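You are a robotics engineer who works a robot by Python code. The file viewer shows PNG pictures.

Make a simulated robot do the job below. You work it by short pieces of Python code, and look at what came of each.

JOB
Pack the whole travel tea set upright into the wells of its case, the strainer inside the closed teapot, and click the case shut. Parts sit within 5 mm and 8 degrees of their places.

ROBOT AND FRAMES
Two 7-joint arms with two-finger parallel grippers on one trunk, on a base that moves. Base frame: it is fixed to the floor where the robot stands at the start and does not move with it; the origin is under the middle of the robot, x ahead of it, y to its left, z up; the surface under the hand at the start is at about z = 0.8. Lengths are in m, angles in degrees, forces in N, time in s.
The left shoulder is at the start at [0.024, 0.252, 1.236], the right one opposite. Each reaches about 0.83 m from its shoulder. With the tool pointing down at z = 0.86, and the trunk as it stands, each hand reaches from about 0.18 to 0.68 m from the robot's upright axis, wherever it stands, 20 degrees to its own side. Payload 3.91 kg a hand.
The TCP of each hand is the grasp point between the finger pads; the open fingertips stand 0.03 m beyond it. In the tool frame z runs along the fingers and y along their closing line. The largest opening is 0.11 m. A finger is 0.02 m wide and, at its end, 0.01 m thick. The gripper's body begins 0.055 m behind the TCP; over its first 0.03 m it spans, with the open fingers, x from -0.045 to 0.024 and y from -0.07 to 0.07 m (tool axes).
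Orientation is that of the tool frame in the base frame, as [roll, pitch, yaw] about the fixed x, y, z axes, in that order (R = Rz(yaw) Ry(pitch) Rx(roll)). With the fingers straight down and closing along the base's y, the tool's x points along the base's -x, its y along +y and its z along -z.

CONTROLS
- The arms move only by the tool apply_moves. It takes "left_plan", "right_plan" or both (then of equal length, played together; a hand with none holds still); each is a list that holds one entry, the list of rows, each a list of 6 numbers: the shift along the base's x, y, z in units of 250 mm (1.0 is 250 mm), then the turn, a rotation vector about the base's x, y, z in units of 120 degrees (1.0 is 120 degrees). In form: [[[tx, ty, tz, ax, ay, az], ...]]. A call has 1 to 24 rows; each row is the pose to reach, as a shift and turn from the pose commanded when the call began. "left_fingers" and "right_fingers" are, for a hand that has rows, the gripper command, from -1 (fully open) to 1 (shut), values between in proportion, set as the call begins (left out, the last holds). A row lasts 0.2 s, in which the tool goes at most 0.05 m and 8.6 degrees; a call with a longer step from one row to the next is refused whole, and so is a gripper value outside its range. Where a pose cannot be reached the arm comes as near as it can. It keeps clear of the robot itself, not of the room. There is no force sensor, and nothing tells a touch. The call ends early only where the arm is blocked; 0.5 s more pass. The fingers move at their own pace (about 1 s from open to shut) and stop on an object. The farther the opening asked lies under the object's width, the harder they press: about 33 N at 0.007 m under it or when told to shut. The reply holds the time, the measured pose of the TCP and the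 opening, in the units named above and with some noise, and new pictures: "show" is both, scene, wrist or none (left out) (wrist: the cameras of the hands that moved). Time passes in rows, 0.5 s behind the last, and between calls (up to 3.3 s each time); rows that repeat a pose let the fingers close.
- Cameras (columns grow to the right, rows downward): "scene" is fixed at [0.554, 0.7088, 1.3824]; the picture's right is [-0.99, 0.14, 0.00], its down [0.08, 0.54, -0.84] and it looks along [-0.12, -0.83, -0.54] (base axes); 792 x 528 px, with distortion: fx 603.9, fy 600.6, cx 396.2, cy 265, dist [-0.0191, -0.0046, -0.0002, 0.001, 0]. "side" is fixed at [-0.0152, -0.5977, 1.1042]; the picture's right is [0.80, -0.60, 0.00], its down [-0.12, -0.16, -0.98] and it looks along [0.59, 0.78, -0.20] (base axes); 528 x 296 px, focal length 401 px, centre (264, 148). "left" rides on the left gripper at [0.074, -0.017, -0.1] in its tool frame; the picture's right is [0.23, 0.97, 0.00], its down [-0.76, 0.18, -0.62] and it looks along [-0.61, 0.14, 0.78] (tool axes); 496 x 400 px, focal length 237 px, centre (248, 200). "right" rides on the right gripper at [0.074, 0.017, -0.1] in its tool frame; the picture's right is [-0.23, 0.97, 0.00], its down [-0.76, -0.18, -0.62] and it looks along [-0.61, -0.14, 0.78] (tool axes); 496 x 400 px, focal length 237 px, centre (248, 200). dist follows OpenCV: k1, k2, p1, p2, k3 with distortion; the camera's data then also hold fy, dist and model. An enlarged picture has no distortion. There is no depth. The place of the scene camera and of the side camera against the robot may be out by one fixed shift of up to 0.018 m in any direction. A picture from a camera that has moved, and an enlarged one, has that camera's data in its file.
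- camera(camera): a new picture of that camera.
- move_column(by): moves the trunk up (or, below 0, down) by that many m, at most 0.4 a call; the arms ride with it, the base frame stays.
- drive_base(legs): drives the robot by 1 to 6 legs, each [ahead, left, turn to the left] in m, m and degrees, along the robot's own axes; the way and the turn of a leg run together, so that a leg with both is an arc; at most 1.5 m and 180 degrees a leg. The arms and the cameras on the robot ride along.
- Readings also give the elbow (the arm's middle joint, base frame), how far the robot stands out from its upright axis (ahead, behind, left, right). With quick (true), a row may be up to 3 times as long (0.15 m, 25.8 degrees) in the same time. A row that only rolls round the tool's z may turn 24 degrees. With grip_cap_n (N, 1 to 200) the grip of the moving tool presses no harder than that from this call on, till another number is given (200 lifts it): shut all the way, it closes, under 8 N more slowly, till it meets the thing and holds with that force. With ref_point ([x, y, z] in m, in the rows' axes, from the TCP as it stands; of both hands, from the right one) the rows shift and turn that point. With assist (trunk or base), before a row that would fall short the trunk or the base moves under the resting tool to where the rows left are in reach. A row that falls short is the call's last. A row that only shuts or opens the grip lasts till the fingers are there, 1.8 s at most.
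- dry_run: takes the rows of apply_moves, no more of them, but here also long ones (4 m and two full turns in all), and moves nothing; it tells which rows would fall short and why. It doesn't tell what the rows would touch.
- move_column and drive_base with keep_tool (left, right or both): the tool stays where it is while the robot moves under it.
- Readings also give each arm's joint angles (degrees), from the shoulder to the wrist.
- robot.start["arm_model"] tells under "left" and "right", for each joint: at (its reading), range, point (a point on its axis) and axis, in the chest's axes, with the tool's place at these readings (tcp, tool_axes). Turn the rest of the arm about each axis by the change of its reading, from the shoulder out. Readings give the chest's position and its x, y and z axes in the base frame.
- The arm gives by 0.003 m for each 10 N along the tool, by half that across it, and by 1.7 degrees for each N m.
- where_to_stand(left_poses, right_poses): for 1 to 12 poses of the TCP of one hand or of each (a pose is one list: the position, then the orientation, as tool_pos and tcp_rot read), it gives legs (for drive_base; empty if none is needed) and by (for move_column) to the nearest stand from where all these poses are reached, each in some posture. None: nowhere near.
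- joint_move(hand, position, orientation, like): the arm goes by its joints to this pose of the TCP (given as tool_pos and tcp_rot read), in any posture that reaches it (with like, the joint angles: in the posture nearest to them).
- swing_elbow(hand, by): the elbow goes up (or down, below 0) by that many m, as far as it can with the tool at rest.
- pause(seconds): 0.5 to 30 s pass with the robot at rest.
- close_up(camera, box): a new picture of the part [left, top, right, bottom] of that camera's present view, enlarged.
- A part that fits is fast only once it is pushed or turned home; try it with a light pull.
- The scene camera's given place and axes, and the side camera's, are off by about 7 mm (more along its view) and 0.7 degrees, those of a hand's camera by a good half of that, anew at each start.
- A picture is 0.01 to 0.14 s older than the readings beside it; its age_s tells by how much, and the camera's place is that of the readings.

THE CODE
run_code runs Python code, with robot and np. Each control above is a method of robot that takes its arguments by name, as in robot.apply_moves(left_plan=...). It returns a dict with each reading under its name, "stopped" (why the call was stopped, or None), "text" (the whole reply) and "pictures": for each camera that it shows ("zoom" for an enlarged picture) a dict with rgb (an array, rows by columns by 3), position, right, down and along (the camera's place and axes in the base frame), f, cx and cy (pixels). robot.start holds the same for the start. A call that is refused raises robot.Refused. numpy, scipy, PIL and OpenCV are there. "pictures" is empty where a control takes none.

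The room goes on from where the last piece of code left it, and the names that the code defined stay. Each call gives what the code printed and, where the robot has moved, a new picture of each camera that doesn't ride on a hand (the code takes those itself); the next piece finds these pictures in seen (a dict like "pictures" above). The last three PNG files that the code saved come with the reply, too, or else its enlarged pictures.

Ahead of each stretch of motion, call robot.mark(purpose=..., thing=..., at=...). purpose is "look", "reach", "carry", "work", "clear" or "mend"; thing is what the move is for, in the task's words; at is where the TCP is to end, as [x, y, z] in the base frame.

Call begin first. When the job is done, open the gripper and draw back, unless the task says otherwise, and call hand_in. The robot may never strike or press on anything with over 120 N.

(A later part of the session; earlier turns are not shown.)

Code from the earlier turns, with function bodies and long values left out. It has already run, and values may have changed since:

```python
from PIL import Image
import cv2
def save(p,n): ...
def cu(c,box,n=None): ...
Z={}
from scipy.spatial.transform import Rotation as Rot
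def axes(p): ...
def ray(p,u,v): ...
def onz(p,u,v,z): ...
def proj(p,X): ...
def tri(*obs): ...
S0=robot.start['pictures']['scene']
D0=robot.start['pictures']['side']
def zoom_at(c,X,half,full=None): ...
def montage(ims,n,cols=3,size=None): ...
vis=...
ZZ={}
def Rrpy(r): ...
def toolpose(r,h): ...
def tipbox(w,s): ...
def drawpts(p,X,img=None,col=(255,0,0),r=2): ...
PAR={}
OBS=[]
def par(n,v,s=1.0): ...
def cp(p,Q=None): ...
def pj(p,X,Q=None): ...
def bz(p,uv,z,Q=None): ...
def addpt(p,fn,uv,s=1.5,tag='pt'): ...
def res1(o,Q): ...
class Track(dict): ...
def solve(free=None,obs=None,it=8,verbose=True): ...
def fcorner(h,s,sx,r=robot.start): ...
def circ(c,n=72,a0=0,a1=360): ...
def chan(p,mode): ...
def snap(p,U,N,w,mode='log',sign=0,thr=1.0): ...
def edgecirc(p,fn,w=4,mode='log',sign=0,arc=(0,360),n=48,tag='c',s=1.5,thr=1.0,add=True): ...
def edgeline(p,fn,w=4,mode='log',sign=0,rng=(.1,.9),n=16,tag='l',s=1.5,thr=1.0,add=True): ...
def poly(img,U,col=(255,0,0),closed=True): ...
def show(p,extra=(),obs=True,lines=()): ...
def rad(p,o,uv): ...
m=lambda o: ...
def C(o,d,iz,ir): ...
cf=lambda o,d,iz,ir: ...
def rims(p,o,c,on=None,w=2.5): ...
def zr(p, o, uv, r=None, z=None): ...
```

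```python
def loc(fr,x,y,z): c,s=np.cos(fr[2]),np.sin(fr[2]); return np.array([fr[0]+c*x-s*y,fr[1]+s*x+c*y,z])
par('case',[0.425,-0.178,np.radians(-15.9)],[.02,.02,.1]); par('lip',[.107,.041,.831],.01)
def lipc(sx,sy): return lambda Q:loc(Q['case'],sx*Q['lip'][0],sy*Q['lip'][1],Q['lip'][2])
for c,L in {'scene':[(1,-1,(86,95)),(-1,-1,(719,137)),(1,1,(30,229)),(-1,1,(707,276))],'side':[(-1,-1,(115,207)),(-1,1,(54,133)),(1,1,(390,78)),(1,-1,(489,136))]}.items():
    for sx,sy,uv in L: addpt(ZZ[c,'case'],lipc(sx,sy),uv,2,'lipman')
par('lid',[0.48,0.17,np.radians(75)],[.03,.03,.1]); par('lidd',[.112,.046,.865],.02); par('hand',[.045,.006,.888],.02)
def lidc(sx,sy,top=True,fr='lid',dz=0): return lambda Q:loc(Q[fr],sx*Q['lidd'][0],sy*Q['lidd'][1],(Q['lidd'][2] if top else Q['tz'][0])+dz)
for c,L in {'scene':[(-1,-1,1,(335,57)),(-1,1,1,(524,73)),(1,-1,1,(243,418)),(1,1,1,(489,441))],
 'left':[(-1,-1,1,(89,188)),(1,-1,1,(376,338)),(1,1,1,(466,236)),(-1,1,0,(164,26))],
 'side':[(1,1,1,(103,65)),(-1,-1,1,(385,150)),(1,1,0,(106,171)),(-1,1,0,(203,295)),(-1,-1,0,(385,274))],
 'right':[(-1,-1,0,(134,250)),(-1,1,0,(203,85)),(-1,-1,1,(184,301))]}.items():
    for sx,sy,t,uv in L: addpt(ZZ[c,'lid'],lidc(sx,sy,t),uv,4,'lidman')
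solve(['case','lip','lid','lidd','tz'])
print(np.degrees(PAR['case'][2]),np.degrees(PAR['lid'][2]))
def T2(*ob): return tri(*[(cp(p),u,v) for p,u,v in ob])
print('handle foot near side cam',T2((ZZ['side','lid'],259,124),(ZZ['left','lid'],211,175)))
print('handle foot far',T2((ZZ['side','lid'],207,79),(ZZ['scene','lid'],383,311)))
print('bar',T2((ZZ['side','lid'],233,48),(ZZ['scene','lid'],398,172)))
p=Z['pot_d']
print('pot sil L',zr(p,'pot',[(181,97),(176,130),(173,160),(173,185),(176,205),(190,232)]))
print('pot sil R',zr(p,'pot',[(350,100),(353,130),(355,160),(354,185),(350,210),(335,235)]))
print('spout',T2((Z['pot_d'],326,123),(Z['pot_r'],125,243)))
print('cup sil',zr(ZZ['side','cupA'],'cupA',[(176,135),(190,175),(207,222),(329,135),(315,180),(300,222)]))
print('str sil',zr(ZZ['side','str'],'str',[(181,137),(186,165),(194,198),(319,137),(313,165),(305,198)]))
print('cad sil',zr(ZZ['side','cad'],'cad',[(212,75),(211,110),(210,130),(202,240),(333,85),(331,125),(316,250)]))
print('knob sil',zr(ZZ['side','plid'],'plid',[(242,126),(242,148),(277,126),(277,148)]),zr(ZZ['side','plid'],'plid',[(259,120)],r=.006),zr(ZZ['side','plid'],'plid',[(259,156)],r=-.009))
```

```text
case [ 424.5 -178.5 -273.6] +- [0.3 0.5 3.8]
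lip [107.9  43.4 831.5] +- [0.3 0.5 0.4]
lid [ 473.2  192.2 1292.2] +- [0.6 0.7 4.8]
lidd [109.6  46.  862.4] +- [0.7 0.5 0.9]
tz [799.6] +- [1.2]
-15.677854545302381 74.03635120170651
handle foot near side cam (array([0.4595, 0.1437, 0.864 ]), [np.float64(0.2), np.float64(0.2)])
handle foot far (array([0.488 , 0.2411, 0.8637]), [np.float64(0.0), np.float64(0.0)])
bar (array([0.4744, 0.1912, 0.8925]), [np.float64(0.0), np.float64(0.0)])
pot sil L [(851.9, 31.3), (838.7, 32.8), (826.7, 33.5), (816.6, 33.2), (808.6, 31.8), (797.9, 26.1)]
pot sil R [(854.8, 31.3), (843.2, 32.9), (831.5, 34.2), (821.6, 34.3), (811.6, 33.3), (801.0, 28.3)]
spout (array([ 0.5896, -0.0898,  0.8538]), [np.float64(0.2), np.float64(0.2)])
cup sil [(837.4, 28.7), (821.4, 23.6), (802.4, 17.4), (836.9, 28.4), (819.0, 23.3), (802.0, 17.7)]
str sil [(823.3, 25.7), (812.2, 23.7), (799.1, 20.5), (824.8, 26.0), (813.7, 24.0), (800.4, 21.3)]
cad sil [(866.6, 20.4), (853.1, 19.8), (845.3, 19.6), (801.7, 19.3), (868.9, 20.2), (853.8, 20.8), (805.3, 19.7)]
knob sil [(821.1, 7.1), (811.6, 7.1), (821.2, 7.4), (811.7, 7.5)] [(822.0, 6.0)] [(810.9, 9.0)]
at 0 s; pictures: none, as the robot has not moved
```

```python
p=ZZ['scene','case']
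print('well floors',zr(p,'w1',[(580,206)],r=.0346),zr(p,'w2',[(343,205)],r=.0245),zr(p,'w3',[(152,196)],r=.021))
par('wf',[0.806],.01); par('cupf',[0.804,0.016],.01); par('bot',[.0175,.0205,.027,.0195],.01); par('strf',[.802,.02],.01)
def CF(o,d,iz,d2,ir): return lambda Q:[Q[o][0],Q[o][1],Q[d][iz],Q[d2][ir]]
for rep in range(2):
    OBS[:]=[o for o in OBS if o['tag']!='x']
    w=[6,3][rep]
    for o in ['w1','w2','w3']:
        edgecirc(ZZ['scene',o],CF(o,'wf',0,'wd',int(o[1])),w,'lum',-1,arc=(215,295),n=16,tag='x',thr=.5)
        edgecirc(ZZ['right',o],CF(o,'wf',0,'wd',int(o[1])),w,'lum',-1,arc=(-60,30),n=16,tag='x',thr=.5)
    for c in['left','right']: edgecirc(ZZ[c,'cupA'],CF('cupA','cupf',0,'cupf',1),w,'lum',-1,tag='x',thr=1)
    edgecirc(ZZ['scene','cupC'],CF('cupC','cupf',0,'cupf',1),w,'lum',0,arc=(200,340),n=20,tag='x',thr=1)
    edgecirc(ZZ['scene','cupA'],CF('cupA','tz',0,'bot',0),w,'teal',-1,arc=(10,140),n=20,tag='x',thr=1)
    edgecirc(ZZ['scene','cupC'],CF('cupC','tz',0,'bot',0),w,'teal',-1,arc=(30,160),n=20,tag='x',thr=1)
    edgecirc(ZZ['side','cupA'],CF('cupA','tz',0,'bot',0),w,'teal',-1,arc=(170,300),n=20,tag='x',thr=1)
    edgecirc(ZZ['side','cad'],CF('cad','tz',0,'bot',3),w,'log',0,arc=(140,280),n=20,tag='x',thr=1)
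    edgecirc(ZZ['right','cad'],CF('cad','tz',0,'bot',3),w,'log',0,arc=(90,220),n=20,tag='x',thr=1)
    solve(['wf','cupf','bot','tz'],verbose=rep)
def big(im,box,k=2): return cv2.resize(im[box[1]:box[3],box[0]:box[2]],None,fx=k,fy=k,interpolation=cv2.INTER_CUBIC)
cc=lambda o,z,r:[PAR[o][0],PAR[o][1],z,r]
Z['pot_s']=ZZ['scene','pot']
montage([big(show(Z['pot_d'],[cc('pot',.8,.028),cc('pot',.822,.0338)]),(140,50,400,280),3),big(show(Z['pot_r'],[cc('pot',.8,.028),cc('pot',.822,.0338)]),(100,50,380,320),2.5)],'a.png',2)
montage([big(show(ZZ['side','plid']),(180,100,360,210),4),big(show(ZZ['side','str']),(150,70,350,230),3.5),big(show(ZZ['side','cad']),(170,40,370,290),2.2),big(show(ZZ['side','cupA']),(150,80,350,260),3)],'b.png',2)
montage([show(ZZ['scene','w2']),show(ZZ['right','cupA']),show(ZZ['scene','cupC']),show(ZZ['right','cad'])],'c.png',2)
```

```text
well floors [(806.2, 34.6)] [(806.4, 24.5)] [(806.9, 21.0)]
wf [806.] +- [0.1]
cupf [803.2  17.4] +- [0.2 0.1]
bot [16.3 20.5 27.  18.8] +- [ 0.1 10.  10.   0.2]
tz [800.2] +- [0.2]
at 0 s; pictures: a.png, b.png, c.png
```

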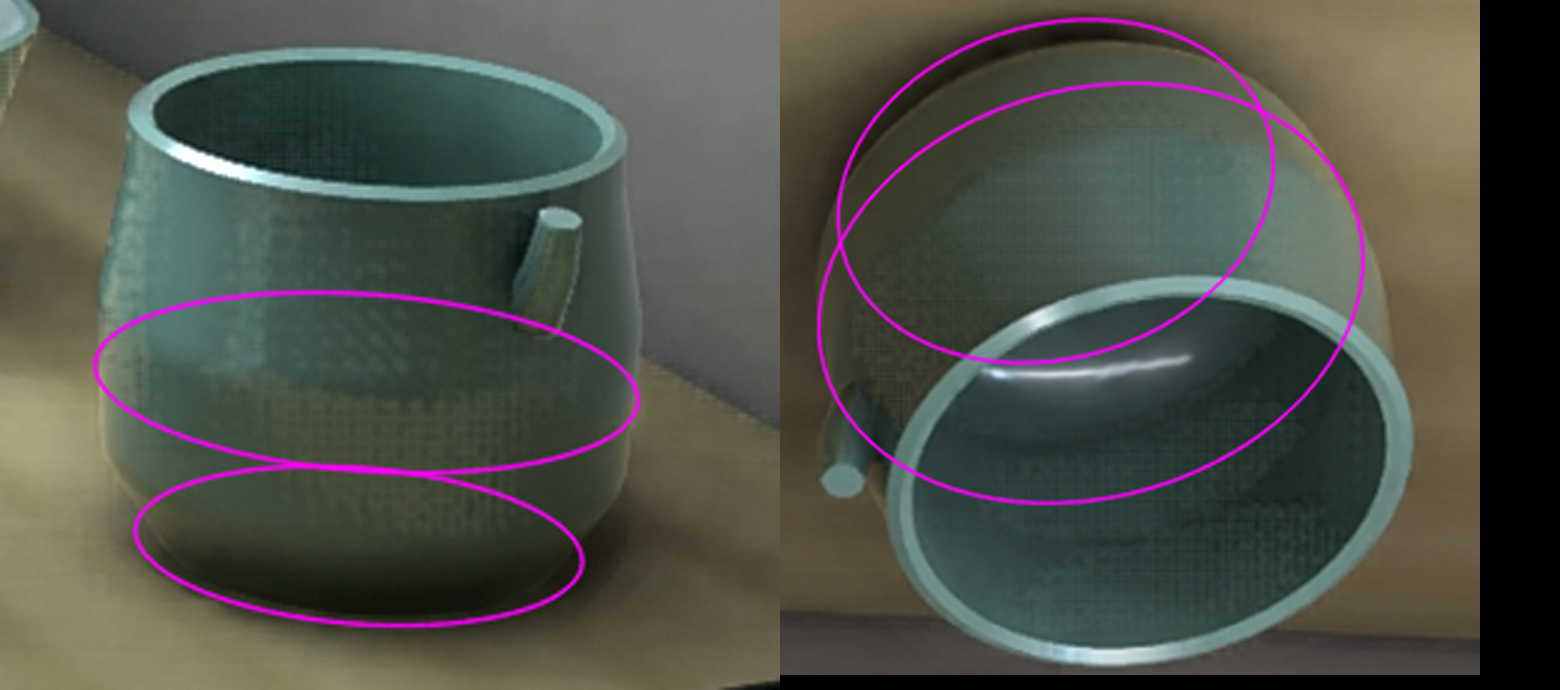

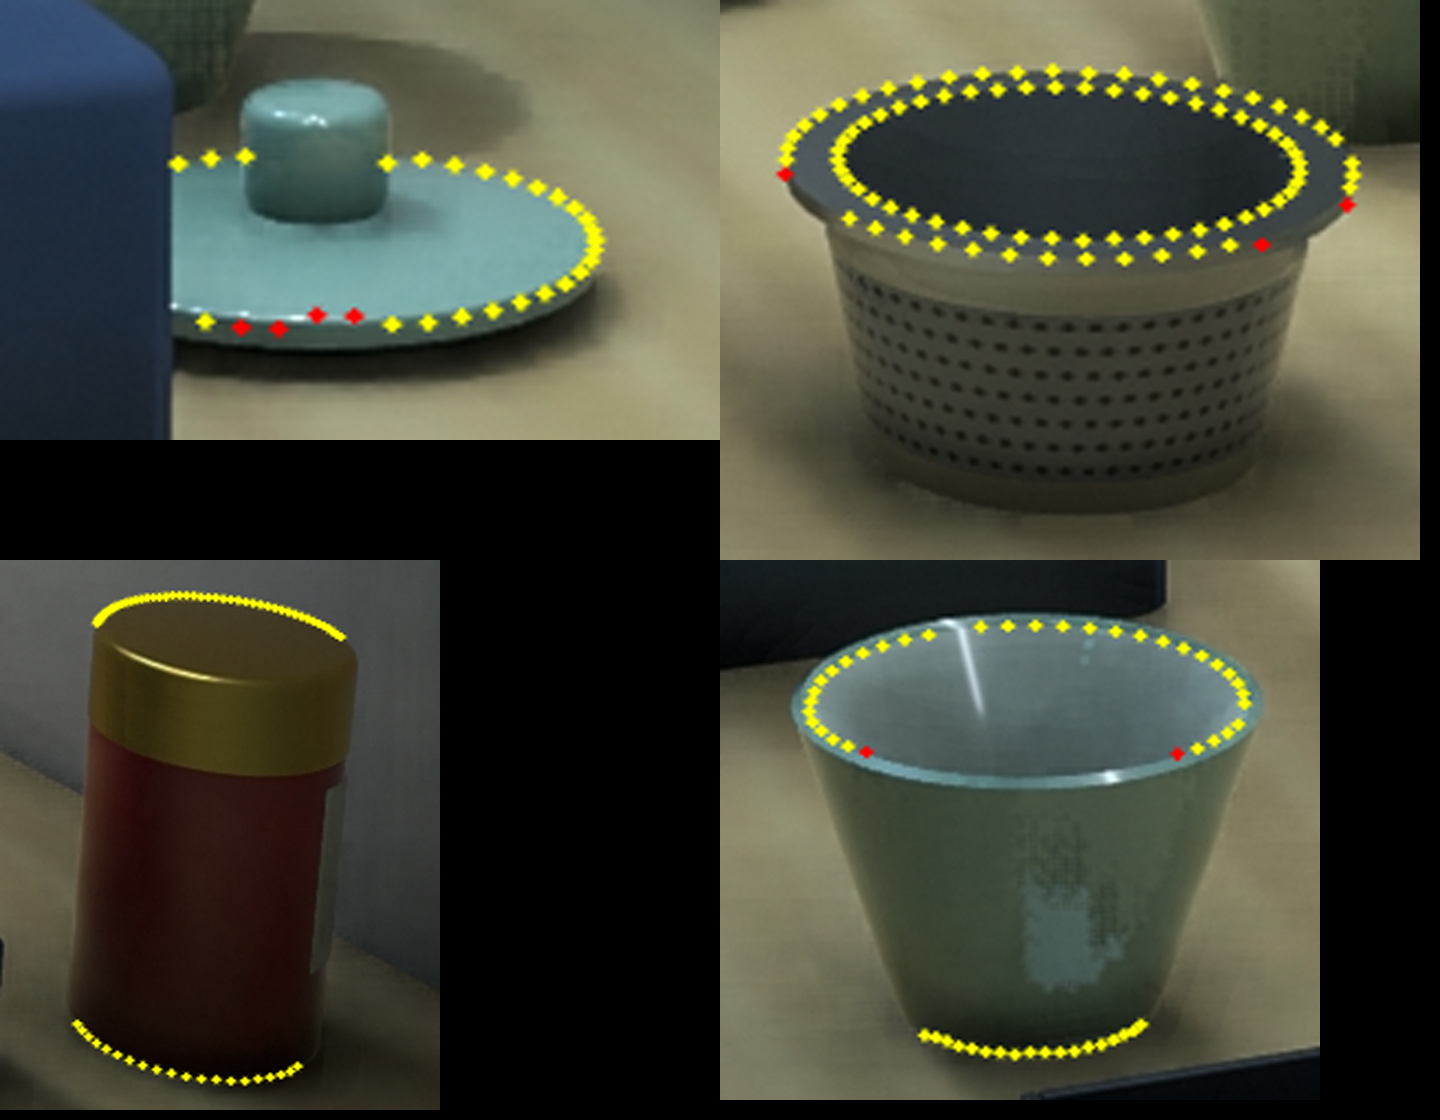

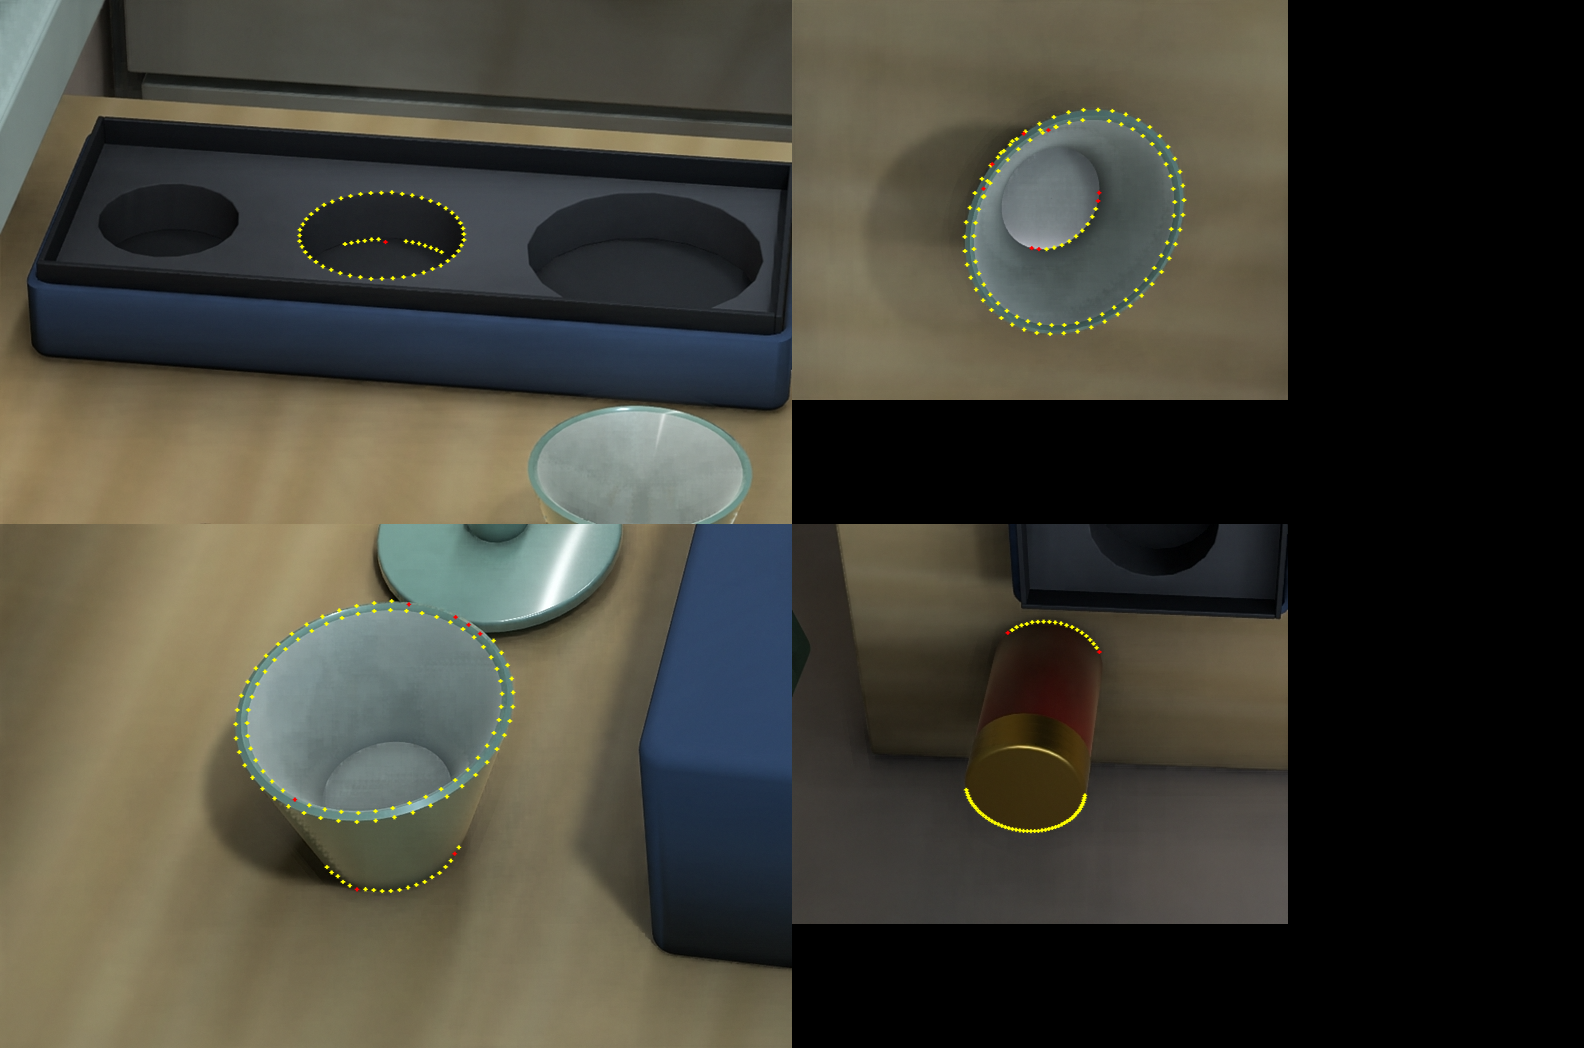

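```python
OBS[:]=[o for o in OBS if o['tag']!='x']
AM=robot.start['arm_model']
print(T2((dict(Z['sh_s2'],cam='scene'),393,163),(dict(Z['sh_d'],cam='side'),425,68)),T2((dict(Z['sh_s2'],cam='scene'),392,207),(dict(Z['sh_d'],cam='side'),420,106)))
print(bz(dict(Z['sh_s'],cam='scene'),[(392,345)],1.137),bz(dict(Z['sh_s'],cam='scene'),[(412,432)],1.118))
ST=dict(robot.start)
def chest(): return np.array(ST['chest position']),np.array(ST['chest axes']).T
def fk(h,q,full=False):
    M=AM[h];R=np.eye(3);t=np.zeros(3);pts=[];axs=[]
    for i in range(7):
        a=np.array(M['axis'][i]);a=a/np.linalg.norm(a);p=np.array(M['point'][i])
        pts.append(R@p+t);axs.append(R@a)
        Ri=Rot.from_rotvec(a*np.radians(q[i]-M['at'][i])).as_matrix()
        t=t+R@(p-Ri@p);R=R@Ri
    c,Cx=chest();tcp=Cx@(R@np.array(M['tcp'])+t)+c;Rt=Cx@R@np.array(M['tool_axes']).T
    u,s,vt=np.linalg.svd(Rt);Rt=u@vt
    if full: return tcp,Rt,np.array(pts)@Cx.T+c,np.array(axs)@Cx.T
    return tcp,Rt
for h in['left','right']:
    t,R,pts,ax=fk(h,ST[h+'_joint angles'],True);print(t.round(4),Rot.from_matrix(R).as_euler('xyz',degrees=True).round(1),pts[3].round(4),pts[5].round(4))
def ik(h,p,R,q0,ez=None,it=30):
    q=np.array(q0,float);lo,hi=np.array(AM[h]['range']).T
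    for _ in range(it):
        t,Rt,pts,ax=fk(h,q,True)
        e=np.r_[p-t,0.3*Rot.from_matrix(R@Rt.T).as_rotvec()]
        J=np.r_[np.cross(ax,t-pts).T,0.3*ax.T]
        if ez is not None:
            Je=np.cross(ax,pts[3]-pts)[:,2]*(np.arange(7)<3);J=np.r_[J,0.3*Je[None]];e=np.r_[e,0.3*(ez-pts[3,2])]
        dq=J.T@np.linalg.solve(J@J.T+1e-5*np.eye(len(e)),e);dq*=min(1,0.3/max(np.abs(dq).max(),1e-9))
        q=np.clip(q+np.degrees(dq),lo,hi)
        if np.abs(dq).max()<1e-4: break
    return q,np.linalg.norm(e[:6])
def ori(head,tilt,flip=False):
    R=Rot.from_euler('z',head,degrees=True).as_matrix()@Rot.from_euler('y',-tilt,degrees=True).as_matrix()@np.diag([-1.,1,-1])
    return R@np.diag([-1.,-1,1]) if flip else R
def rpy(R): return Rot.from_matrix(R).as_euler('xyz',degrees=True)
TA=np.radians(-15.6);UV=np.array([[np.cos(TA),np.sin(TA),0],[-np.sin(TA),np.cos(TA),0],[0,0,1]])
def uvz(X): return np.asarray(X)@UV.T
def xyz(u,v,z): return np.array([u,v,z])@UV
def sdbox(X,lo,hi):
    lo=np.array(lo);hi=np.array(hi);d=np.abs(X-(lo+hi)/2)-(hi-lo)/2
    return np.linalg.norm(np.maximum(d,0),axis=1)+np.minimum(d.max(1),0)
def sdcyl(X,c,r,z0,z1):
    d=np.c_[np.hypot(X[:,0]-c[0],X[:,1]-c[1])-r,np.abs(X[:,2]-(z0+z1)/2)-(z1-z0)/2]
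    return np.linalg.norm(np.maximum(d,0),axis=1)+np.minimum(d.max(1),0)
def inframe(X,fr): c,s=np.cos(fr[2]),np.sin(fr[2]);d=X-[fr[0],fr[1],0];return np.c_[c*d[:,0]+s*d[:,1],-s*d[:,0]+c*d[:,1],d[:,2]]
WORLD={'shelf':lambda X:sdbox(uvz(X),[.457,-.302,1.112],[.7,.6,1.14]),
 'poster':lambda X:sdbox(uvz(X),[.465,-.29,1.14],[.7,.58,1.5]),
 'wall':lambda X:0.665-uvz(X)[:,0],
 'table':lambda X:sdbox(uvz(X),[.32,-.18,.7],[.67,.48,.8]),
 'case':lambda X:sdbox(inframe(X,PAR['case']),[-.112,-.047,.8],[.112,.047,.8315]),
 'lid':lambda X:sdbox(inframe(X,PAR['lid']),[-.112,-.047,.8],[.112,.047,.864]),
 'handle':lambda X:sdbox(inframe(X,PAR['lid']),[-.057,-.006,.86],[.057,.006,.899])}
DIM={'cupA':(.0294,.04),'cupB':(.0294,.04),'cupC':(.0294,.04),'str':(.0303,.032),'pot':(.0342,.056),'plid':(.0294,.011),'cad':(.0205,.07)}
def setobj(o,c,z0): c=np.array(c[:2]);WORLD[o]=lambda X:sdcyl(X,c,DIM[o][0],z0,z0+DIM[o][1])
for o in DIM: setobj(o,PAR[o],0.8)
def boxpts(lo,hi,d=0.01):
    g=[np.linspace(a,b,max(2,int(np.ceil((b-a)/d))+1)) for a,b in zip(lo,hi)];G=np.stack(np.meshgrid(*g,indexing='ij'),-1).reshape(-1,3)
    return G[(np.isclose(G,lo)|np.isclose(G,hi)).any(1)]
def handpts(h,w):
    F=[]
    for s in(1,-1):
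        F+= [boxpts([-.01,w/2,.003],[.01,w/2+.01,.03],.005)*[1,s,1],boxpts([-.012,w/2,-.055],[.012,w/2+.018,.003])*[1,s,1]]
    cy=-.017 if h=='left' else .017
    return {'fing':np.vstack(F),'body':np.vstack([boxpts([-.045,-.07,-.085],[.024,.07,-.055]),boxpts([-.05,-.055,-.12],[.032,.055,-.085])]),'cam':boxpts([.05,cy-.025,-.13],[.095,cy+.025,-.085])}
def armsph(h,q):
    t,R,pts,ax=fk(h,q,True);W=pts[5];E=pts[3];S=pts[1]
    L=[(t-R[:,2]*k,.036) for k in(.13,.16)]+[(W,.048)]+[(W+(E-W)*k,.045+.027*k) for k in np.linspace(.1,1,10)]+[(S+(E-S)*k,.07) for k in np.linspace(.3,.9,5)]
    return np.array([l[0] for l in L]),np.array([l[1] for l in L])
def clear(h,p,R,w,q=None,skip=(),held=None):
    out={}
    parts={k:(p+v@R.T,0) for k,v in handpts(h,w).items()}
    if q is not None: parts['arm']=armsph(h,q)
    if held is not None: parts['held']=(p+held@R.T,0)
    for k,(X,r) in parts.items():
        for o,f in WORLD.items():
            if o in skip or (k,o) in skip: continue
            out[k,o]=(f(X)-r).min()
    return out
def worst(d,n=5): return ', '.join(f'{k[0]}/{k[1]} {v*1000:.0f}' for k,v in sorted(d.items(),key=lambda x:x[1])[:n])
for h in['left','right']: print(h,worst(clear(h,*toolpose(ST,h),.11,ST[h+'_joint angles'])))
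def grasp(o,z,head,tilt,m,x0=0,xy=None):
    R=ori(head,tilt);c=np.r_[PAR[o][:2] if xy is None else xy,z];return c-R@np.array([x0,0,.03-m]),R
for h,o,z,head,tilt,mm,w in [('right','cad',.858,-10,35,.012,.06),('right','cupA',.84,0,25,.0045,.08),('left','cupB',.84,-25,35,.0045,.08),('left','cupC',.84,-30,25,.0045,.08),('left','pot',.835,-42,35,.002,.09),('left','str',.8315,-35,25,.004,.08),('left','plid',.8175,-50,15,.003,.04)]:
    p,R=grasp(o,z,head,tilt,mm)
    for ez in (1.0,1.05,1.1):
        q,e=ik(h,p,R,ST[h+'_joint angles'],ez,60);print(o,ez,q.round(0),round(e,4),worst(clear(h,p,R,w,q,[('fing',o)]),4))
```

```text
(array([ 0.3573, -0.4096,  1.1284]), [np.float64(0.6), np.float64(0.6)]) (array([ 0.3573, -0.4093,  1.1109]), [np.float64(0.6), np.float64(0.6)])
[[0.59933416 0.45193458 1.137     ]] [[0.59946937 0.44795528 1.118     ]]
[0.406  0.1503 1.1101] [ 180.    0. -180.] [0.3043 0.4351 1.2389] [0.4059 0.1502 1.3001]
[ 0.3422 -0.1282  1.1099] [-1.799e+02  1.000e-01  1.800e+02] [ 0.3114 -0.4179  1.1983] [ 0.342  -0.128   1.2998]
left body/shelf 51, body/poster 52, arm/poster 66, fing/shelf 75, fing/poster 83
right arm/poster -12, arm/shelf 3, body/poster 38, body/shelf 40, fing/shelf 62
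cad 1.0 [  45.   33.  -42.   97. -162.   76. -130.] 0.0 fing/wall 34, arm/shelf 36, fing/case 37, fing/table 42
cad 1.05 [  57.   41.  -61.   97. -155.   71. -117.] 0.0 arm/shelf 24, fing/wall 34, fing/case 37, fing/table 42
cad 1.1 [  71.   44.  -81.   97. -149.   66. -106.] 0.0 arm/shelf -2, arm/poster 25, fing/wall 34, fing/case 37
cupA 1.0 [  55.   19.  -78.  112. -159.   97. -100.] 0.0 fing/table 32, fing/case 36, fing/lid 67, body/cupA 68
cupA 1.05 [  68.   20.  -91.  112. -150.   92.  -88.] 0.0 fing/table 32, fing/case 36, arm/shelf 36, arm/poster 60
cupA 1.1 [  80.   19. -103.  112. -144.   85.  -78.] 0.0 arm/shelf -10, arm/poster 8, fing/table 32, fing/case 36
cupB 1.0 [  54.   12.  -48.   76. -153.   64. -162.] 0.0 cam/handle 8, cam/lid 12, fing/table 31, fing/pot 34
cupB 1.05 [  66.   20.  -70.   76. -143.   56. -148.] 0.0 cam/handle 8, cam/lid 12, fing/table 31, fing/pot 34
cupB 1.1 [  78.   22.  -89.   76. -135.   48. -137.] 0.0 cam/handle 8, cam/lid 12, fing/table 31, fing/pot 34
cupC 1.0 [  49.   23.  -27.   77. -141.   77. -172.] 0.1026 cam/handle 21, fing/lid 23, fing/plid 23, body/handle 31
cupC 1.05 [  59.   34.  -51.   77. -126.   66. -172.] 0.045 cam/handle 21, fing/lid 23, fing/plid 23, body/handle 31
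cupC 1.1 [  72.   40.  -74.   77. -115.   55. -172.] 0.0081 cam/handle 21, fing/lid 23, fing/plid 23, body/handle 31
pot 1.0 [  54.   -3.  -43.   65. -153.   63. -172.] 0.0532 fing/cupB 27, cam/lid 27, fing/table 28, cam/str 43
pot 1.05 [  68.    6.  -71.   65. -136.   52. -165.] 0.0 fing/cupB 27, cam/lid 27, fing/table 28, cam/str 43
pot 1.1 [  79.    8.  -92.   65. -124.   43. -154.] 0.0 fing/cupB 27, cam/lid 27, fing/table 28, arm/shelf 35
str 1.0 [  55.   13.  -61.   88. -148.   76. -156.] 0.0 fing/table 24, fing/lid 28, body/lid 31, cam/lid 31
str 1.05 [  67.   17.  -78.   88. -138.   68. -145.] 0.0 fing/table 24, fing/lid 28, body/lid 31, cam/lid 31
str 1.1 [  79.   18.  -94.   88. -131.   60. -135.] 0.0 fing/table 24, fing/lid 28, body/lid 31, cam/lid 31
plid 1.0 [  53.   14.  -31.   70. -144.   86. -172.] 0.1795 cam/handle 2, fing/table 12, fing/cupC 12, fing/lid 16
plid 1.05 [  64.   25.  -58.   70. -123.   75. -172.] 0.1205 cam/handle 2, fing/table 12, fing/cupC 12, fing/lid 16
plid 1.1 [  76.   29.  -80.   70. -109.   63. -172.] 0.09 cam/handle 2, fing/table 12, fing/cupC 12, fing/lid 16
at 0 s; pictures: none, as the robot has not moved
```

```python
WORLD['shelf']=lambda X:sdbox(uvz(X),[.453,-.300,1.106],[.7,.6,1.13])
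WORLD['poster']=lambda X:np.maximum(sdbox(uvz(X),[.462,-.29,1.13],[.7,.58,1.5]),(0.462-uvz(X)[:,0])*0.8+(X[:,2]-1.135)*0.6)
def drawarm(p,img,st,hs=('left','right')):
    q=cp(p)
    for h in hs:
        t,R=toolpose(st,h);hp=handpts(h,st[h+'_width'])
        for k,col in [('cam',(255,0,0))]:
            U=pj(p,t+hp[k]@R.T);poly(img,cv2.convexHull(U.astype(np.float32))[:,0],col)
        X,r=armsph(h,st[h+'_joint angles'])
        for x,rr in list(zip(X,r))[:13:2]:
            d=(x-q['position'])@q['_B'][2]
            if d>0.1:
                u,v=pj(p,x)[0];cv2.circle(img,(int(u),int(v)),int(rr*p['f']/d),(255,255,0),1,cv2.LINE_AA)
    return img
p=cu('side',[90,0,300,118]);p['cam']='side'
a=cv2.resize(drawarm(p,p['rgb'].copy(),ST),None,fx=2,fy=2,interpolation=cv2.INTER_CUBIC);Image.fromarray(a).save('a.png')
p=dict(D0,cam='side');Image.fromarray(cv2.resize(drawarm(p,(255*(p['rgb']/255)**.6).astype(np.uint8),ST),None,fx=2,fy=2,interpolation=cv2.INTER_CUBIC)).save('b.png')
p=dict(S0,cam='scene');Image.fromarray(drawarm(p,p['rgb'].copy(),ST)).save('c.png')
```

```text
at 0 s; pictures: a.png, b.png, c.png
```

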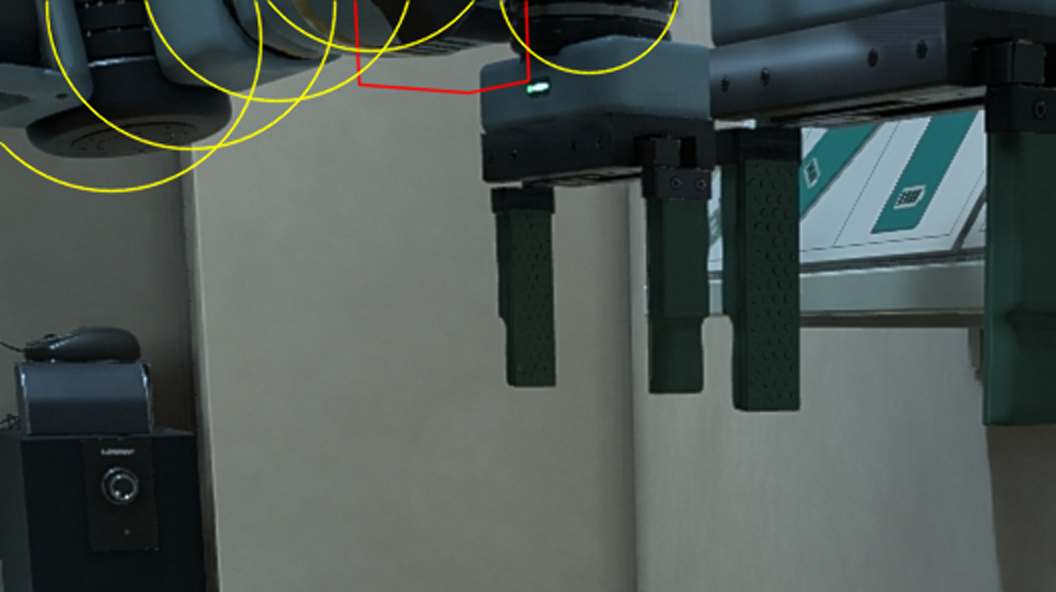

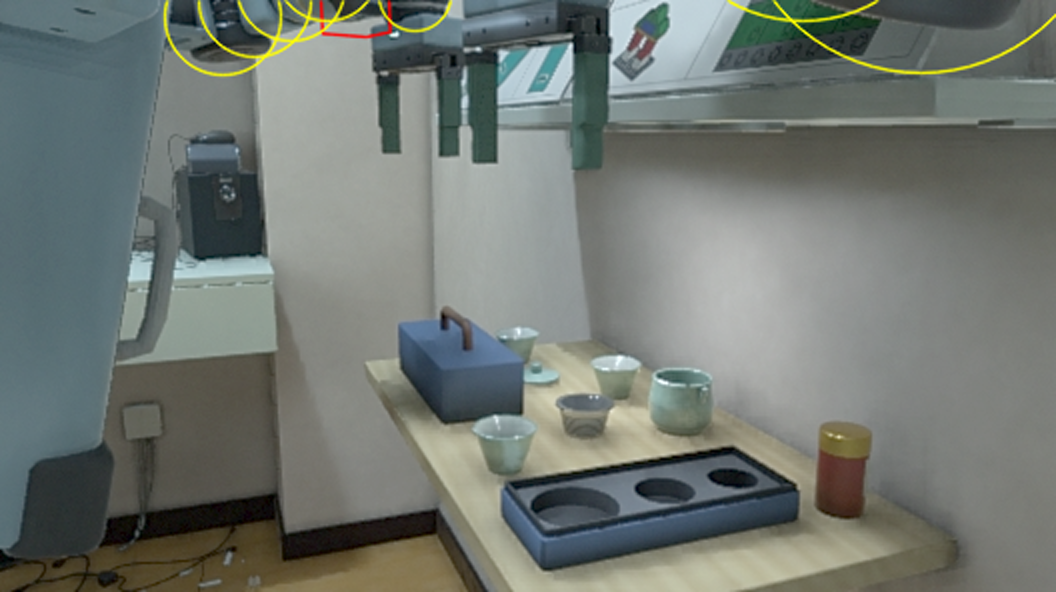

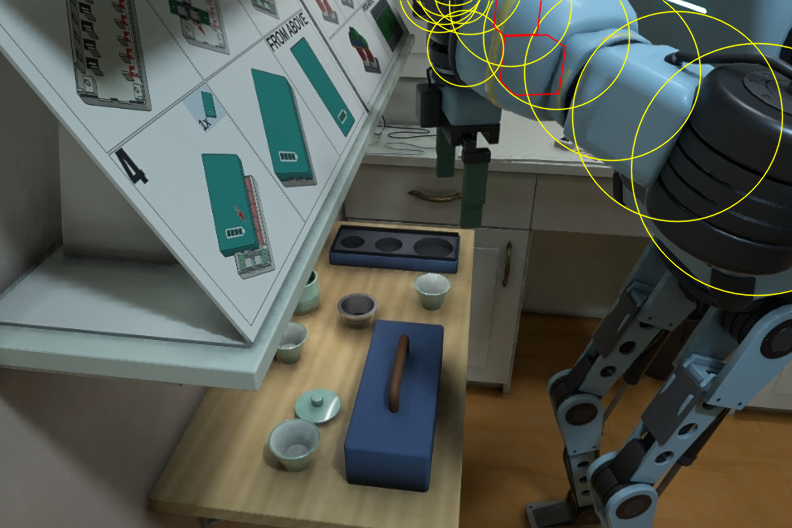

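```python
WORLD['poster']=lambda X:np.maximum(sdbox(uvz(X),[.462,-.29,1.13],[.9,.58,1.5]),(0.462-uvz(X)[:,0])*0.9+(X[:,2]-1.135)*0.43)
def grasp(o,z,head,tilt,m,x0=0,xy=None,flip=False):
    R=ori(head,tilt,flip);c=np.r_[PAR[o][:2] if xy is None else xy,z];return c-R@np.array([x0,0,.03-m]),R
QL=[60,15,-60,80,-145,65,20]
for o,z,head,tilt,mm,w in [('pot',.835,-42,30,.002,.09),('w1',.875,-45,30,.002,.07),('str',.8315,-30,20,.004,.08),('w1',.90,-45,20,.004,.08),('cupB',.84,-25,30,.0045,.08),('w2',.902,-40,30,.0045,.06),('w2',.86,-40,30,.0045,.07),('cupC',.84,-16,25,.0045,.08),('w2',.902,-40,25,.0045,.06),('plid',.8175,-16,20,.003,.04),('w1',.89,-45,20,.003,.04)]:
    p,R=grasp(o,z,head,tilt,mm,flip=True)
    for ez in (1.02,1.08):
        q,e=ik('left',p,R,QL,ez,60);print(o,ez,q.round(0),round(e,4),worst(clear('left',p,R,w,q,[('fing',o),('fing','table')]),4))
print()
for fr,z,head,tilt in [('lid',.8925,74,30),('lid',.8925,74,40),('case',.99,-15.7,30),('case',.99,-15.7,40),('case',.915,-15.7,30)]:
    p,R=grasp(fr,z,head,tilt,.015)
    for ez in (1.02,1.08,1.14):
        q,e=ik('right',p,R,[60,20,-80,100,-150,80,-80],ez,60);print(fr,tilt,ez,q.round(0),round(e,4),worst(clear('right',p,R,.04,q,[('fing','handle'),('fing','table')]),4))
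```

```text
pot 1.02 [  59.   -3.  -48.   60. -149.   65.    0.] 0.0 fing/cupB 29, arm/shelf 34, cam/wall 35, fing/wall 44
pot 1.08 [  74.    5.  -80.   60. -127.   53.   16.] 0.0 arm/shelf 22, fing/cupB 29, cam/wall 35, fing/wall 44
w1 1.02 [  62.   -0.  -83.  100. -152.   81.   47.] 0.0 fing/case 37, cam/shelf 60, fing/cupA 70, cam/poster 85
w1 1.08 [  76.    0.  -96.  100. -144.   74.   60.] 0.0 fing/case 37, cam/shelf 60, fing/cupA 70, cam/poster 85
str 1.02 [  60.   12.  -66.   85. -143.   79.   31.] 0.0 body/lid 28, fing/lid 29, arm/shelf 31, body/handle 43
str 1.08 [  75.   15.  -86.   85. -131.   69.   43.] 0.0 body/lid 28, fing/lid 29, arm/shelf 31, body/handle 43
w1 1.02 [  60.   -6.  -74.   95. -147.   94.   39.] 0.0 cam/shelf 29, cam/poster 54, fing/case 61, body/shelf 78
w1 1.08 [  75.   -4.  -87.   95. -134.   84.   51.] 0.0001 cam/shelf 29, cam/poster 54, fing/case 61, body/shelf 78
cupB 1.02 [  59.   13.  -53.   72. -148.   67.   19.] 0.0 arm/shelf 31, fing/pot 33, fing/str 40, body/lid 44
cupB 1.08 [  73.   19.  -79.   72. -133.   56.   33.] 0.0 arm/shelf 27, fing/pot 33, fing/str 40, body/lid 44
w2 1.02 [  60.   -9.  -69.   85. -156.   83.   35.] 0.0 cam/shelf 22, arm/shelf 35, cam/poster 46, arm/poster 51
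w2 1.08 [  74.   -5.  -85.   85. -142.   74.   50.] 0.0 cam/shelf 22, arm/shelf 35, cam/poster 46, arm/poster 51
w2 1.02 [  60.   -7.  -75.   80. -154.   75.   39.] 0.0 fing/case 20, arm/shelf 53, cam/shelf 64, body/cupA 73
w2 1.08 [  75.   -5.  -92.   80. -141.   67.   53.] 0.0 fing/case 20, arm/shelf 53, cam/shelf 64, body/cupA 73
cupC 1.02 [  53.   29.  -40.   79. -141.   72.   13.] 0.0 fing/plid 21, body/handle 23, arm/shelf 29, body/lid 30
cupC 1.08 [  67.   38.  -67.   79. -127.   61.   24.] 0.0 fing/plid 21, body/handle 23, arm/shelf 29, body/lid 30
w2 1.02 [  58.  -12.  -64.   80. -156.   88.   30.] 0.0 arm/shelf 19, cam/shelf 23, arm/poster 34, cam/poster 47
w2 1.08 [  74.   -8.  -82.   80. -138.   78.   45.] 0.0 arm/shelf 19, cam/shelf 23, arm/poster 34, cam/poster 47
plid 1.02 [  56.   24.  -52.   80. -142.   76.   24.] 0.0 body/lid 15, body/handle 16, fing/cupC 16, fing/lid 27
plid 1.08 [  71.   30.  -77.   80. -128.   65.   36.] 0.0 body/lid 15, body/handle 16, fing/cupC 16, fing/lid 27
w1 1.02 [  61.   -6.  -75.   94. -147.   93.   40.] 0.0 cam/shelf 37, fing/case 52, cam/poster 63, arm/shelf 79
w1 1.08 [  75.   -4.  -88.   94. -134.   83.   51.] 0.0 cam/shelf 37, fing/case 52, cam/poster 63, arm/shelf 79

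lid 30 1.02 [  57.  -14.  -51.   66. -144.   76. -172.] 0.1443 fing/lid 11, arm/shelf 13, arm/poster 36, body/handle 42
lid 30 1.08 [  74.   -6.  -78.   66. -120.   61. -172.] 0.0703 fing/lid 11, arm/shelf 13, arm/poster 36, body/handle 42
lid 30 1.14 [  87.   -6.  -98.   66. -103.   48. -172.] 0.0367 arm/shelf 5, fing/lid 11, arm/poster 14, body/handle 42
lid 40 1.02 [  60.   -5.  -62.   72. -132.   61. -172.] 0.1172 fing/lid 11, arm/shelf 27, body/handle 32, cam/lid 51
lid 40 1.08 [  75.   -1.  -84.   72. -117.   47. -172.] 0.0553 fing/lid 11, arm/shelf 20, body/handle 32, arm/poster 37
lid 40 1.14 [  88.   -1. -103.   72. -105.   34. -172.] 0.0148 arm/shelf -5, arm/poster 3, fing/lid 11, body/handle 32
case 30 1.02 [  53.   31.  -48.  130. -154.  115. -107.] 0.0122 body/shelf 5, body/poster 24, arm/shelf 32, arm/poster 43
case 30 1.08 [  66.   39.  -63.  130. -143.  109.  -94.] 0.0 body/shelf 5, body/poster 24, arm/shelf 26, arm/poster 40
case 30 1.14 [  81.   42.  -80.  130. -136.  101.  -84.] 0.0 body/shelf 5, arm/shelf 10, arm/poster 18, body/poster 24
case 40 1.02 [  52.   33.  -55.  134. -164.  114. -105.] 0.0096 body/shelf 23, body/poster 44, arm/shelf 55, fing/shelf 63
case 40 1.08 [  67.   39.  -70.  134. -156.  109.  -91.] 0.0 body/shelf 23, arm/shelf 32, body/poster 44, arm/poster 48
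case 40 1.14 [  82.   42.  -86.  134. -148.  103.  -79.] 0.0 arm/shelf 11, arm/poster 22, body/shelf 23, body/poster 44
case 30 1.02 [  51.   36.  -59.  125. -158.  103. -101.] 0.0 arm/shelf 52, body/shelf 53, fing/case 66, arm/poster 66
case 30 1.08 [  67.   41.  -77.  125. -149.   97.  -88.] 0.0 arm/shelf 34, arm/poster 51, body/shelf 53, fing/case 66
case 30 1.14 [  83.   42.  -96.  125. -143.   90.  -77.] 0.0 arm/shelf 7, arm/poster 17, body/shelf 53, fing/case 66
at 0 s; pictures: none, as the robot has not moved
```

```python
for fr,z,head,tilt in [('lid',.8925,74,30),('lid',.8925,74,38),('lid',.99,74,38),('case',.985,-15.7,30),('case',.985,-15.7,38),('case',.915,-15.7,38)]:
    p,R=grasp(fr,z,head,tilt,.015)
    for ez in (1.05,1.12,1.18):
        q,e=ik('left',p,R,[70,10,-80,100,-130,90,-100],ez,60);print(fr,tilt,ez,q.round(0),round(e,4),worst(clear('left',p,R,.04,q,[('fing','handle'),('fing','table')]),4))
print()
for o,z,head,tilt,mm in [('cupA',.84,-5,30,.0045),('cupA',.84,10,25,.0045),('w2',.846,-15,30,.0045),('w2',.846,0,25,.0045),('cad',.858,-15,35,.012),('cad',.858,0,35,.012),('cad',.90,-15,35,.012),('w3',.90,-15,35,.012)]:
    p,R=grasp(o,z,head,tilt,mm)
    for ez in (1.0,1.04):
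        q,e=ik('right',p,R,[60,20,-80,100,-150,80,-80],ez,60);print(o,head,tilt,ez,q.round(0),round(e,4),worst(clear('right',p,R,.07,q,[('fing',o),('fing','table')]),4))
p,R=grasp('cupA',.84,0,27,.0045);p1=p-R[:,2]*0.07
q0=np.array(ST['right_joint angles']);q1,e=ik('right',p1,R,q0,1.04,60);print(q1.round(1),e)
for k in np.linspace(0,1,11):
    q=q0+(q1-q0)*k;t,Rt,pts,ax=fk('right',q,True);print(round(k,1),t.round(3),uvz(pts[3]).round(3),worst(clear('right',t,Rt,.11,q),3))
```

```text
lid 30 1.05 [  65.   23.  -68.   94. -147.  115.  -50.] 0.0172 fing/lid 11, arm/shelf 13, arm/poster 36, body/handle 42
lid 30 1.12 [  81.   26.  -90.   94. -128.  107.  -37.] 0.0 fing/lid 11, arm/shelf 13, arm/poster 36, body/handle 42
lid 30 1.18 [  95.   24. -107.   94. -116.   96.  -30.] 0.0 fing/lid 11, arm/shelf 13, arm/poster 36, body/handle 42
lid 38 1.05 [  66.   20.  -72.   92. -152.  115.  -49.] 0.0406 fing/lid 11, arm/shelf 23, body/handle 34, arm/poster 47
lid 38 1.12 [  82.   22.  -94.   92. -131.  111.  -35.] 0.0 fing/lid 11, arm/shelf 24, body/handle 34, arm/poster 48
lid 38 1.18 [  95.   19. -111.   92. -117.  100.  -28.] 0.0 fing/lid 11, arm/shelf 24, body/handle 34, arm/poster 48
lid 38 1.05 [  66.   15.  -55.  101. -163.  115.  -64.] 0.1557 body/shelf -6, arm/shelf -4, body/poster 4, arm/poster 7
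lid 38 1.12 [  81.   22.  -75.  100. -135.  115.  -44.] 0.0873 body/shelf -6, arm/shelf 4, body/poster 4, arm/poster 15
lid 38 1.18 [  93.   24.  -92.   99. -120.  115.  -34.] 0.0199 body/shelf -6, body/poster 4, arm/shelf 6, arm/poster 12
case 30 1.05 [  64.  -17.  -67.   86. -163.  102. -121.] 0.0 body/shelf 7, body/poster 27, arm/shelf 33, arm/poster 44
case 30 1.12 [  81.  -12.  -82.   86. -142.   93. -105.] 0.0 body/shelf 7, body/poster 27, arm/shelf 33, arm/poster 44
case 30 1.18 [  93.  -12.  -94.   86. -129.   84.  -95.] 0.0 body/shelf 7, body/poster 27, arm/shelf 33, arm/poster 44
case 38 1.05 [  66.  -13.  -73.   91. -164.   98. -115.] 0.0134 body/shelf 22, body/poster 43, arm/shelf 52, arm/poster 65
case 38 1.12 [  82.  -11.  -87.   91. -149.   92.  -99.] 0.0 body/shelf 22, body/poster 43, arm/shelf 50, arm/poster 63
case 38 1.18 [  94.  -11.  -97.   91. -137.   84.  -89.] 0.0 body/shelf 22, body/poster 43, arm/shelf 50, arm/poster 63
case 38 1.05 [  67.  -11.  -84.   86. -163.   88. -106.] 0.0 fing/case 66, body/shelf 67, arm/shelf 78, body/poster 92
case 38 1.12 [  83.  -11.  -99.   86. -148.   81.  -91.] 0.0 fing/case 66, body/shelf 67, arm/shelf 78, body/poster 92
case 38 1.18 [  95.  -14. -111.   86. -137.   73.  -81.] 0.0 fing/case 66, body/shelf 67, arm/shelf 78, body/poster 92

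cupA -5 30 1.0 [  56.   18.  -82.  113. -164.   99.  -92.] 0.005 fing/case 39, body/cupA 66, body/case 67, fing/lid 71
cupA -5 30 1.04 [  66.   18.  -92.  113. -157.   96.  -82.] 0.0 fing/case 39, arm/shelf 41, arm/poster 63, body/cupA 66
cupA 10 25 1.0 [  55.   21.  -77.  114. -158.   92. -110.] 0.0 fing/case 39, body/cupA 68, body/case 71, fing/lid 75
cupA 10 25 1.04 [  65.   23.  -88.  114. -152.   88. -100.] 0.0 fing/case 39, arm/shelf 42, arm/poster 64, body/cupA 68
w2 -15 30 1.0 [  45.   36.  -60.  118. -164.   94. -103.] 0.0019 fing/case 6, cam/case 64, arm/shelf 69, body/case 72
w2 -15 30 1.04 [  56.   39.  -74.  118. -158.   91.  -93.] 0.0 fing/case 6, cam/case 64, arm/shelf 69, body/case 72
w2 0 25 1.0 [  42.   37.  -53.  118. -155.   88. -122.] 0.0 fing/case 6, arm/shelf 48, arm/poster 71, cam/case 74
w2 0 25 1.04 [  53.   42.  -67.  118. -151.   84. -113.] 0.0 fing/case 6, arm/shelf 48, arm/poster 71, cam/case 74
cad -15 35 1.0 [  46.   32.  -43.   96. -164.   79. -124.] 0.0005 arm/shelf 30, fing/wall 37, fing/case 40, body/cad 52
cad -15 35 1.04 [  55.   38.  -59.   96. -157.   75. -114.] 0.0 arm/shelf 21, fing/wall 37, fing/case 40, arm/poster 47
cad 0 35 1.0 [  43.   35.  -39.   97. -156.   71. -142.] 0.0 fing/wall 26, arm/shelf 30, fing/case 31, body/wall 39
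cad 0 35 1.04 [  52.   41.  -54.   97. -151.   66. -131.] 0.0 arm/shelf 22, fing/wall 26, fing/case 31, body/wall 39
cad -15 35 1.0 [  46.   31.  -38.  101. -164.   86. -128.] 0.0 arm/shelf -12, arm/poster 12, fing/wall 37, body/wall 57
cad -15 35 1.04 [  55.   38.  -52.  101. -156.   82. -118.] 0.0 arm/shelf -12, arm/poster 12, fing/wall 37, body/wall 57
w3 -15 35 1.0 [  46.   32.  -50.  113. -164.   94. -114.] 0.0108 arm/shelf 4, arm/poster 28, fing/cad 49, fing/case 53
w3 -15 35 1.04 [  56.   37.  -62.  113. -159.   91. -104.] 0.0 arm/shelf 4, arm/poster 28, fing/cad 49, fing/case 53
[  65.5   19.   -83.9  124.1 -151.7  105.9  -88.1] 1.0547953693516904e-08
0.0 [ 0.342 -0.128  1.11 ] [ 0.412 -0.319  1.198] arm/poster -0, arm/shelf 10, body/shelf 44
0.1 [ 0.35  -0.12   1.087] [ 0.412 -0.31   1.183] arm/poster -7, arm/shelf -5, body/shelf 28
0.2 [ 0.357 -0.111  1.064] [ 0.411 -0.302  1.167] arm/shelf -16, arm/poster -13, body/shelf 24
0.3 [ 0.361 -0.102  1.043] [ 0.409 -0.294  1.15 ] arm/shelf -23, arm/poster -17, body/shelf 25
0.4 [ 0.364 -0.093  1.022] [ 0.405 -0.286  1.134] arm/shelf -24, arm/poster -15, body/shelf 30
0.5 [ 0.365 -0.084  1.002] [ 0.401 -0.278  1.118] arm/shelf -20, arm/poster -9, body/shelf 38
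0.6 [ 0.365 -0.074  0.984] [ 0.395 -0.271  1.102] arm/shelf -14, arm/poster 1, body/shelf 50
0.7 [ 0.362 -0.063  0.967] [ 0.388 -0.263  1.086] arm/shelf -4, arm/poster 14, body/shelf 65
0.8 [ 0.359 -0.052  0.951] [ 0.38  -0.257  1.07 ] arm/shelf 9, arm/poster 29, fing/cupA 79
0.9 [ 0.353 -0.041  0.937] [ 0.371 -0.25   1.055] arm/shelf 24, arm/poster 46, fing/cupA 69
1.0 [ 0.346 -0.029  0.925] [ 0.362 -0.243  1.04 ] arm/shelf 41, arm/poster 63, fing/case 64
at 0 s; pictures: none, as the robot has not moved
```

```python
def jpath(h,q1,w=.11,n=11,pr=True):
    q0=np.array(ST[h+'_joint angles']);mn=[]
    for k in np.linspace(0,1,n):
        q=q0+(q1-q0)*k;t,Rt,pts,ax=fk(h,q,True);d=clear(h,t,Rt,w,q);mn.append(min(d.values()))
        if pr: print(round(k,1),t.round(3),uvz(pts[3]).round(3),worst(d,3))
    return np.array(mn)
for u,v,z,head,tilt,ez in [(.38,-.10,.95,0,40,1.0),(.38,-.12,.95,0,40,1.03),(.42,-.11,.94,0,45,1.0),(.36,-.13,.96,0,40,1.02),(.45,-.11,.93,0,45,1.0)]:
    q1,e=ik('right',xyz(u,v,z),ori(head,tilt),[50,35,-50,110,-150,80,-120],ez,60);print((u,v,z,head,tilt,ez),q1.round(0),round(e,4),(jpath('right',q1,pr=False)*1000).round(0))
for o,z,head,tilt,mm in [('cad',.85,0,45,.012),('cad',.85,-8,45,.012),('cad',.89,0,45,.012),('w3',.89,0,45,.012),('w3',.856,0,45,.012)]:
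    p,R=grasp(o,z,head,tilt,mm)
    for ez in (0.98,1.02,1.06):
        q,e=ik('right',p,R,[60,20,-80,100,-150,80,-80],ez,60);print(o,head,tilt,ez,q.round(0),round(e,4),worst(clear('right',p,R,.06,q,[('fing',o),('fing','table')]),4))
```

```text
(0.38, -0.1, 0.95, 0, 40, 1.0) [  28.   45.  -49.  144. -164.   97. -117.] 0.0602 [-0. -5. -4.  7. 24. 34. 45. 59. 75. 72. 62.]
(0.38, -0.12, 0.95, 0, 40, 1.03) [  30.   53.  -51.  144. -164.   93. -112.] 0.0524 [-0. -2. -1. 11. 21. 29. 41. 56. 72. 67. 58.]
(0.42, -0.11, 0.94, 0, 45, 1.0) [  24.   46.  -42.  142. -164.   86. -121.] 0.0758 [-0. -6. -4. 10. 18. 25. 35. 50. 66. 65. 66.]
(0.36, -0.13, 0.96, 0, 40, 1.02) [  22.   52.  -44.  144. -164.   95. -115.] 0.0903 [-0. -4. -1. 14. 23. 32. 47. 65. 65. 51. 39.]
(0.45, -0.11, 0.93, 0, 45, 1.0) [  25.   46.  -40.  136. -164.   82. -123.] 0.0605 [-0. -6. -5.  7.  5.  9. 20. 35. 52. 61. 59.]
cad 0 45 0.98 [  35.   34.  -36.  100. -164.   61. -139.] 0.0225 fing/case 24, cam/case 24, fing/wall 27, body/cad 45
cad 0 45 1.02 [  45.   42.  -52.  100. -164.   59. -126.] 0.0078 fing/case 24, cam/case 24, fing/wall 27, body/cad 45
cad 0 45 1.06 [  56.   46.  -68.  100. -164.   56. -115.] 0.0 fing/case 24, cam/case 24, fing/wall 27, arm/shelf 38
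cad -8 45 0.98 [  37.   33.  -39.  100. -164.   67. -129.] 0.0584 cam/case 24, fing/case 27, fing/wall 32, body/cad 45
cad -8 45 1.02 [  47.   40.  -55.  100. -164.   65. -116.] 0.0348 cam/case 24, fing/case 27, fing/wall 32, body/cad 45
cad -8 45 1.06 [  58.   44.  -71.   99. -164.   63. -105.] 0.0161 cam/case 24, fing/case 27, fing/wall 32, arm/shelf 36
cad 0 45 0.98 [  36.   33.  -31.  105. -164.   68. -143.] 0.0102 arm/shelf 21, fing/wall 27, arm/poster 45, body/wall 53
cad 0 45 1.02 [  44.   41.  -46.  105. -162.   65. -131.] 0.0 arm/shelf 21, fing/wall 27, arm/poster 45, body/wall 53
cad 0 45 1.06 [  54.   47.  -61.  105. -160.   62. -120.] 0.0 arm/shelf 15, fing/wall 27, arm/poster 41, body/wall 53
w3 0 45 0.98 [  35.   35.  -43.  117. -164.   76. -128.] 0.0569 fing/cad 36, arm/shelf 43, fing/case 43, cam/case 64
w3 0 45 1.02 [  45.   42.  -57.  117. -164.   75. -117.] 0.0376 fing/cad 36, fing/case 43, arm/shelf 43, cam/case 64
w3 0 45 1.06 [  57.   46.  -72.  117. -164.   73. -107.] 0.0223 fing/cad 36, fing/case 43, arm/shelf 43, cam/case 64
w3 0 45 0.98 [  34.   36.  -47.  113. -164.   71. -125.] 0.0713 fing/case 9, cam/case 30, fing/cad 31, body/case 59
w3 0 45 1.02 [  46.   42.  -62.  113. -164.   70. -113.] 0.0549 fing/case 9, cam/case 30, fing/cad 31, body/case 59
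w3 0 45 1.06 [  58.   45.  -78.  113. -164.   68. -102.] 0.0416 fing/case 9, cam/case 30, fing/cad 31, body/case 59
at 0 s; pictures: none, as the robot has not moved
```

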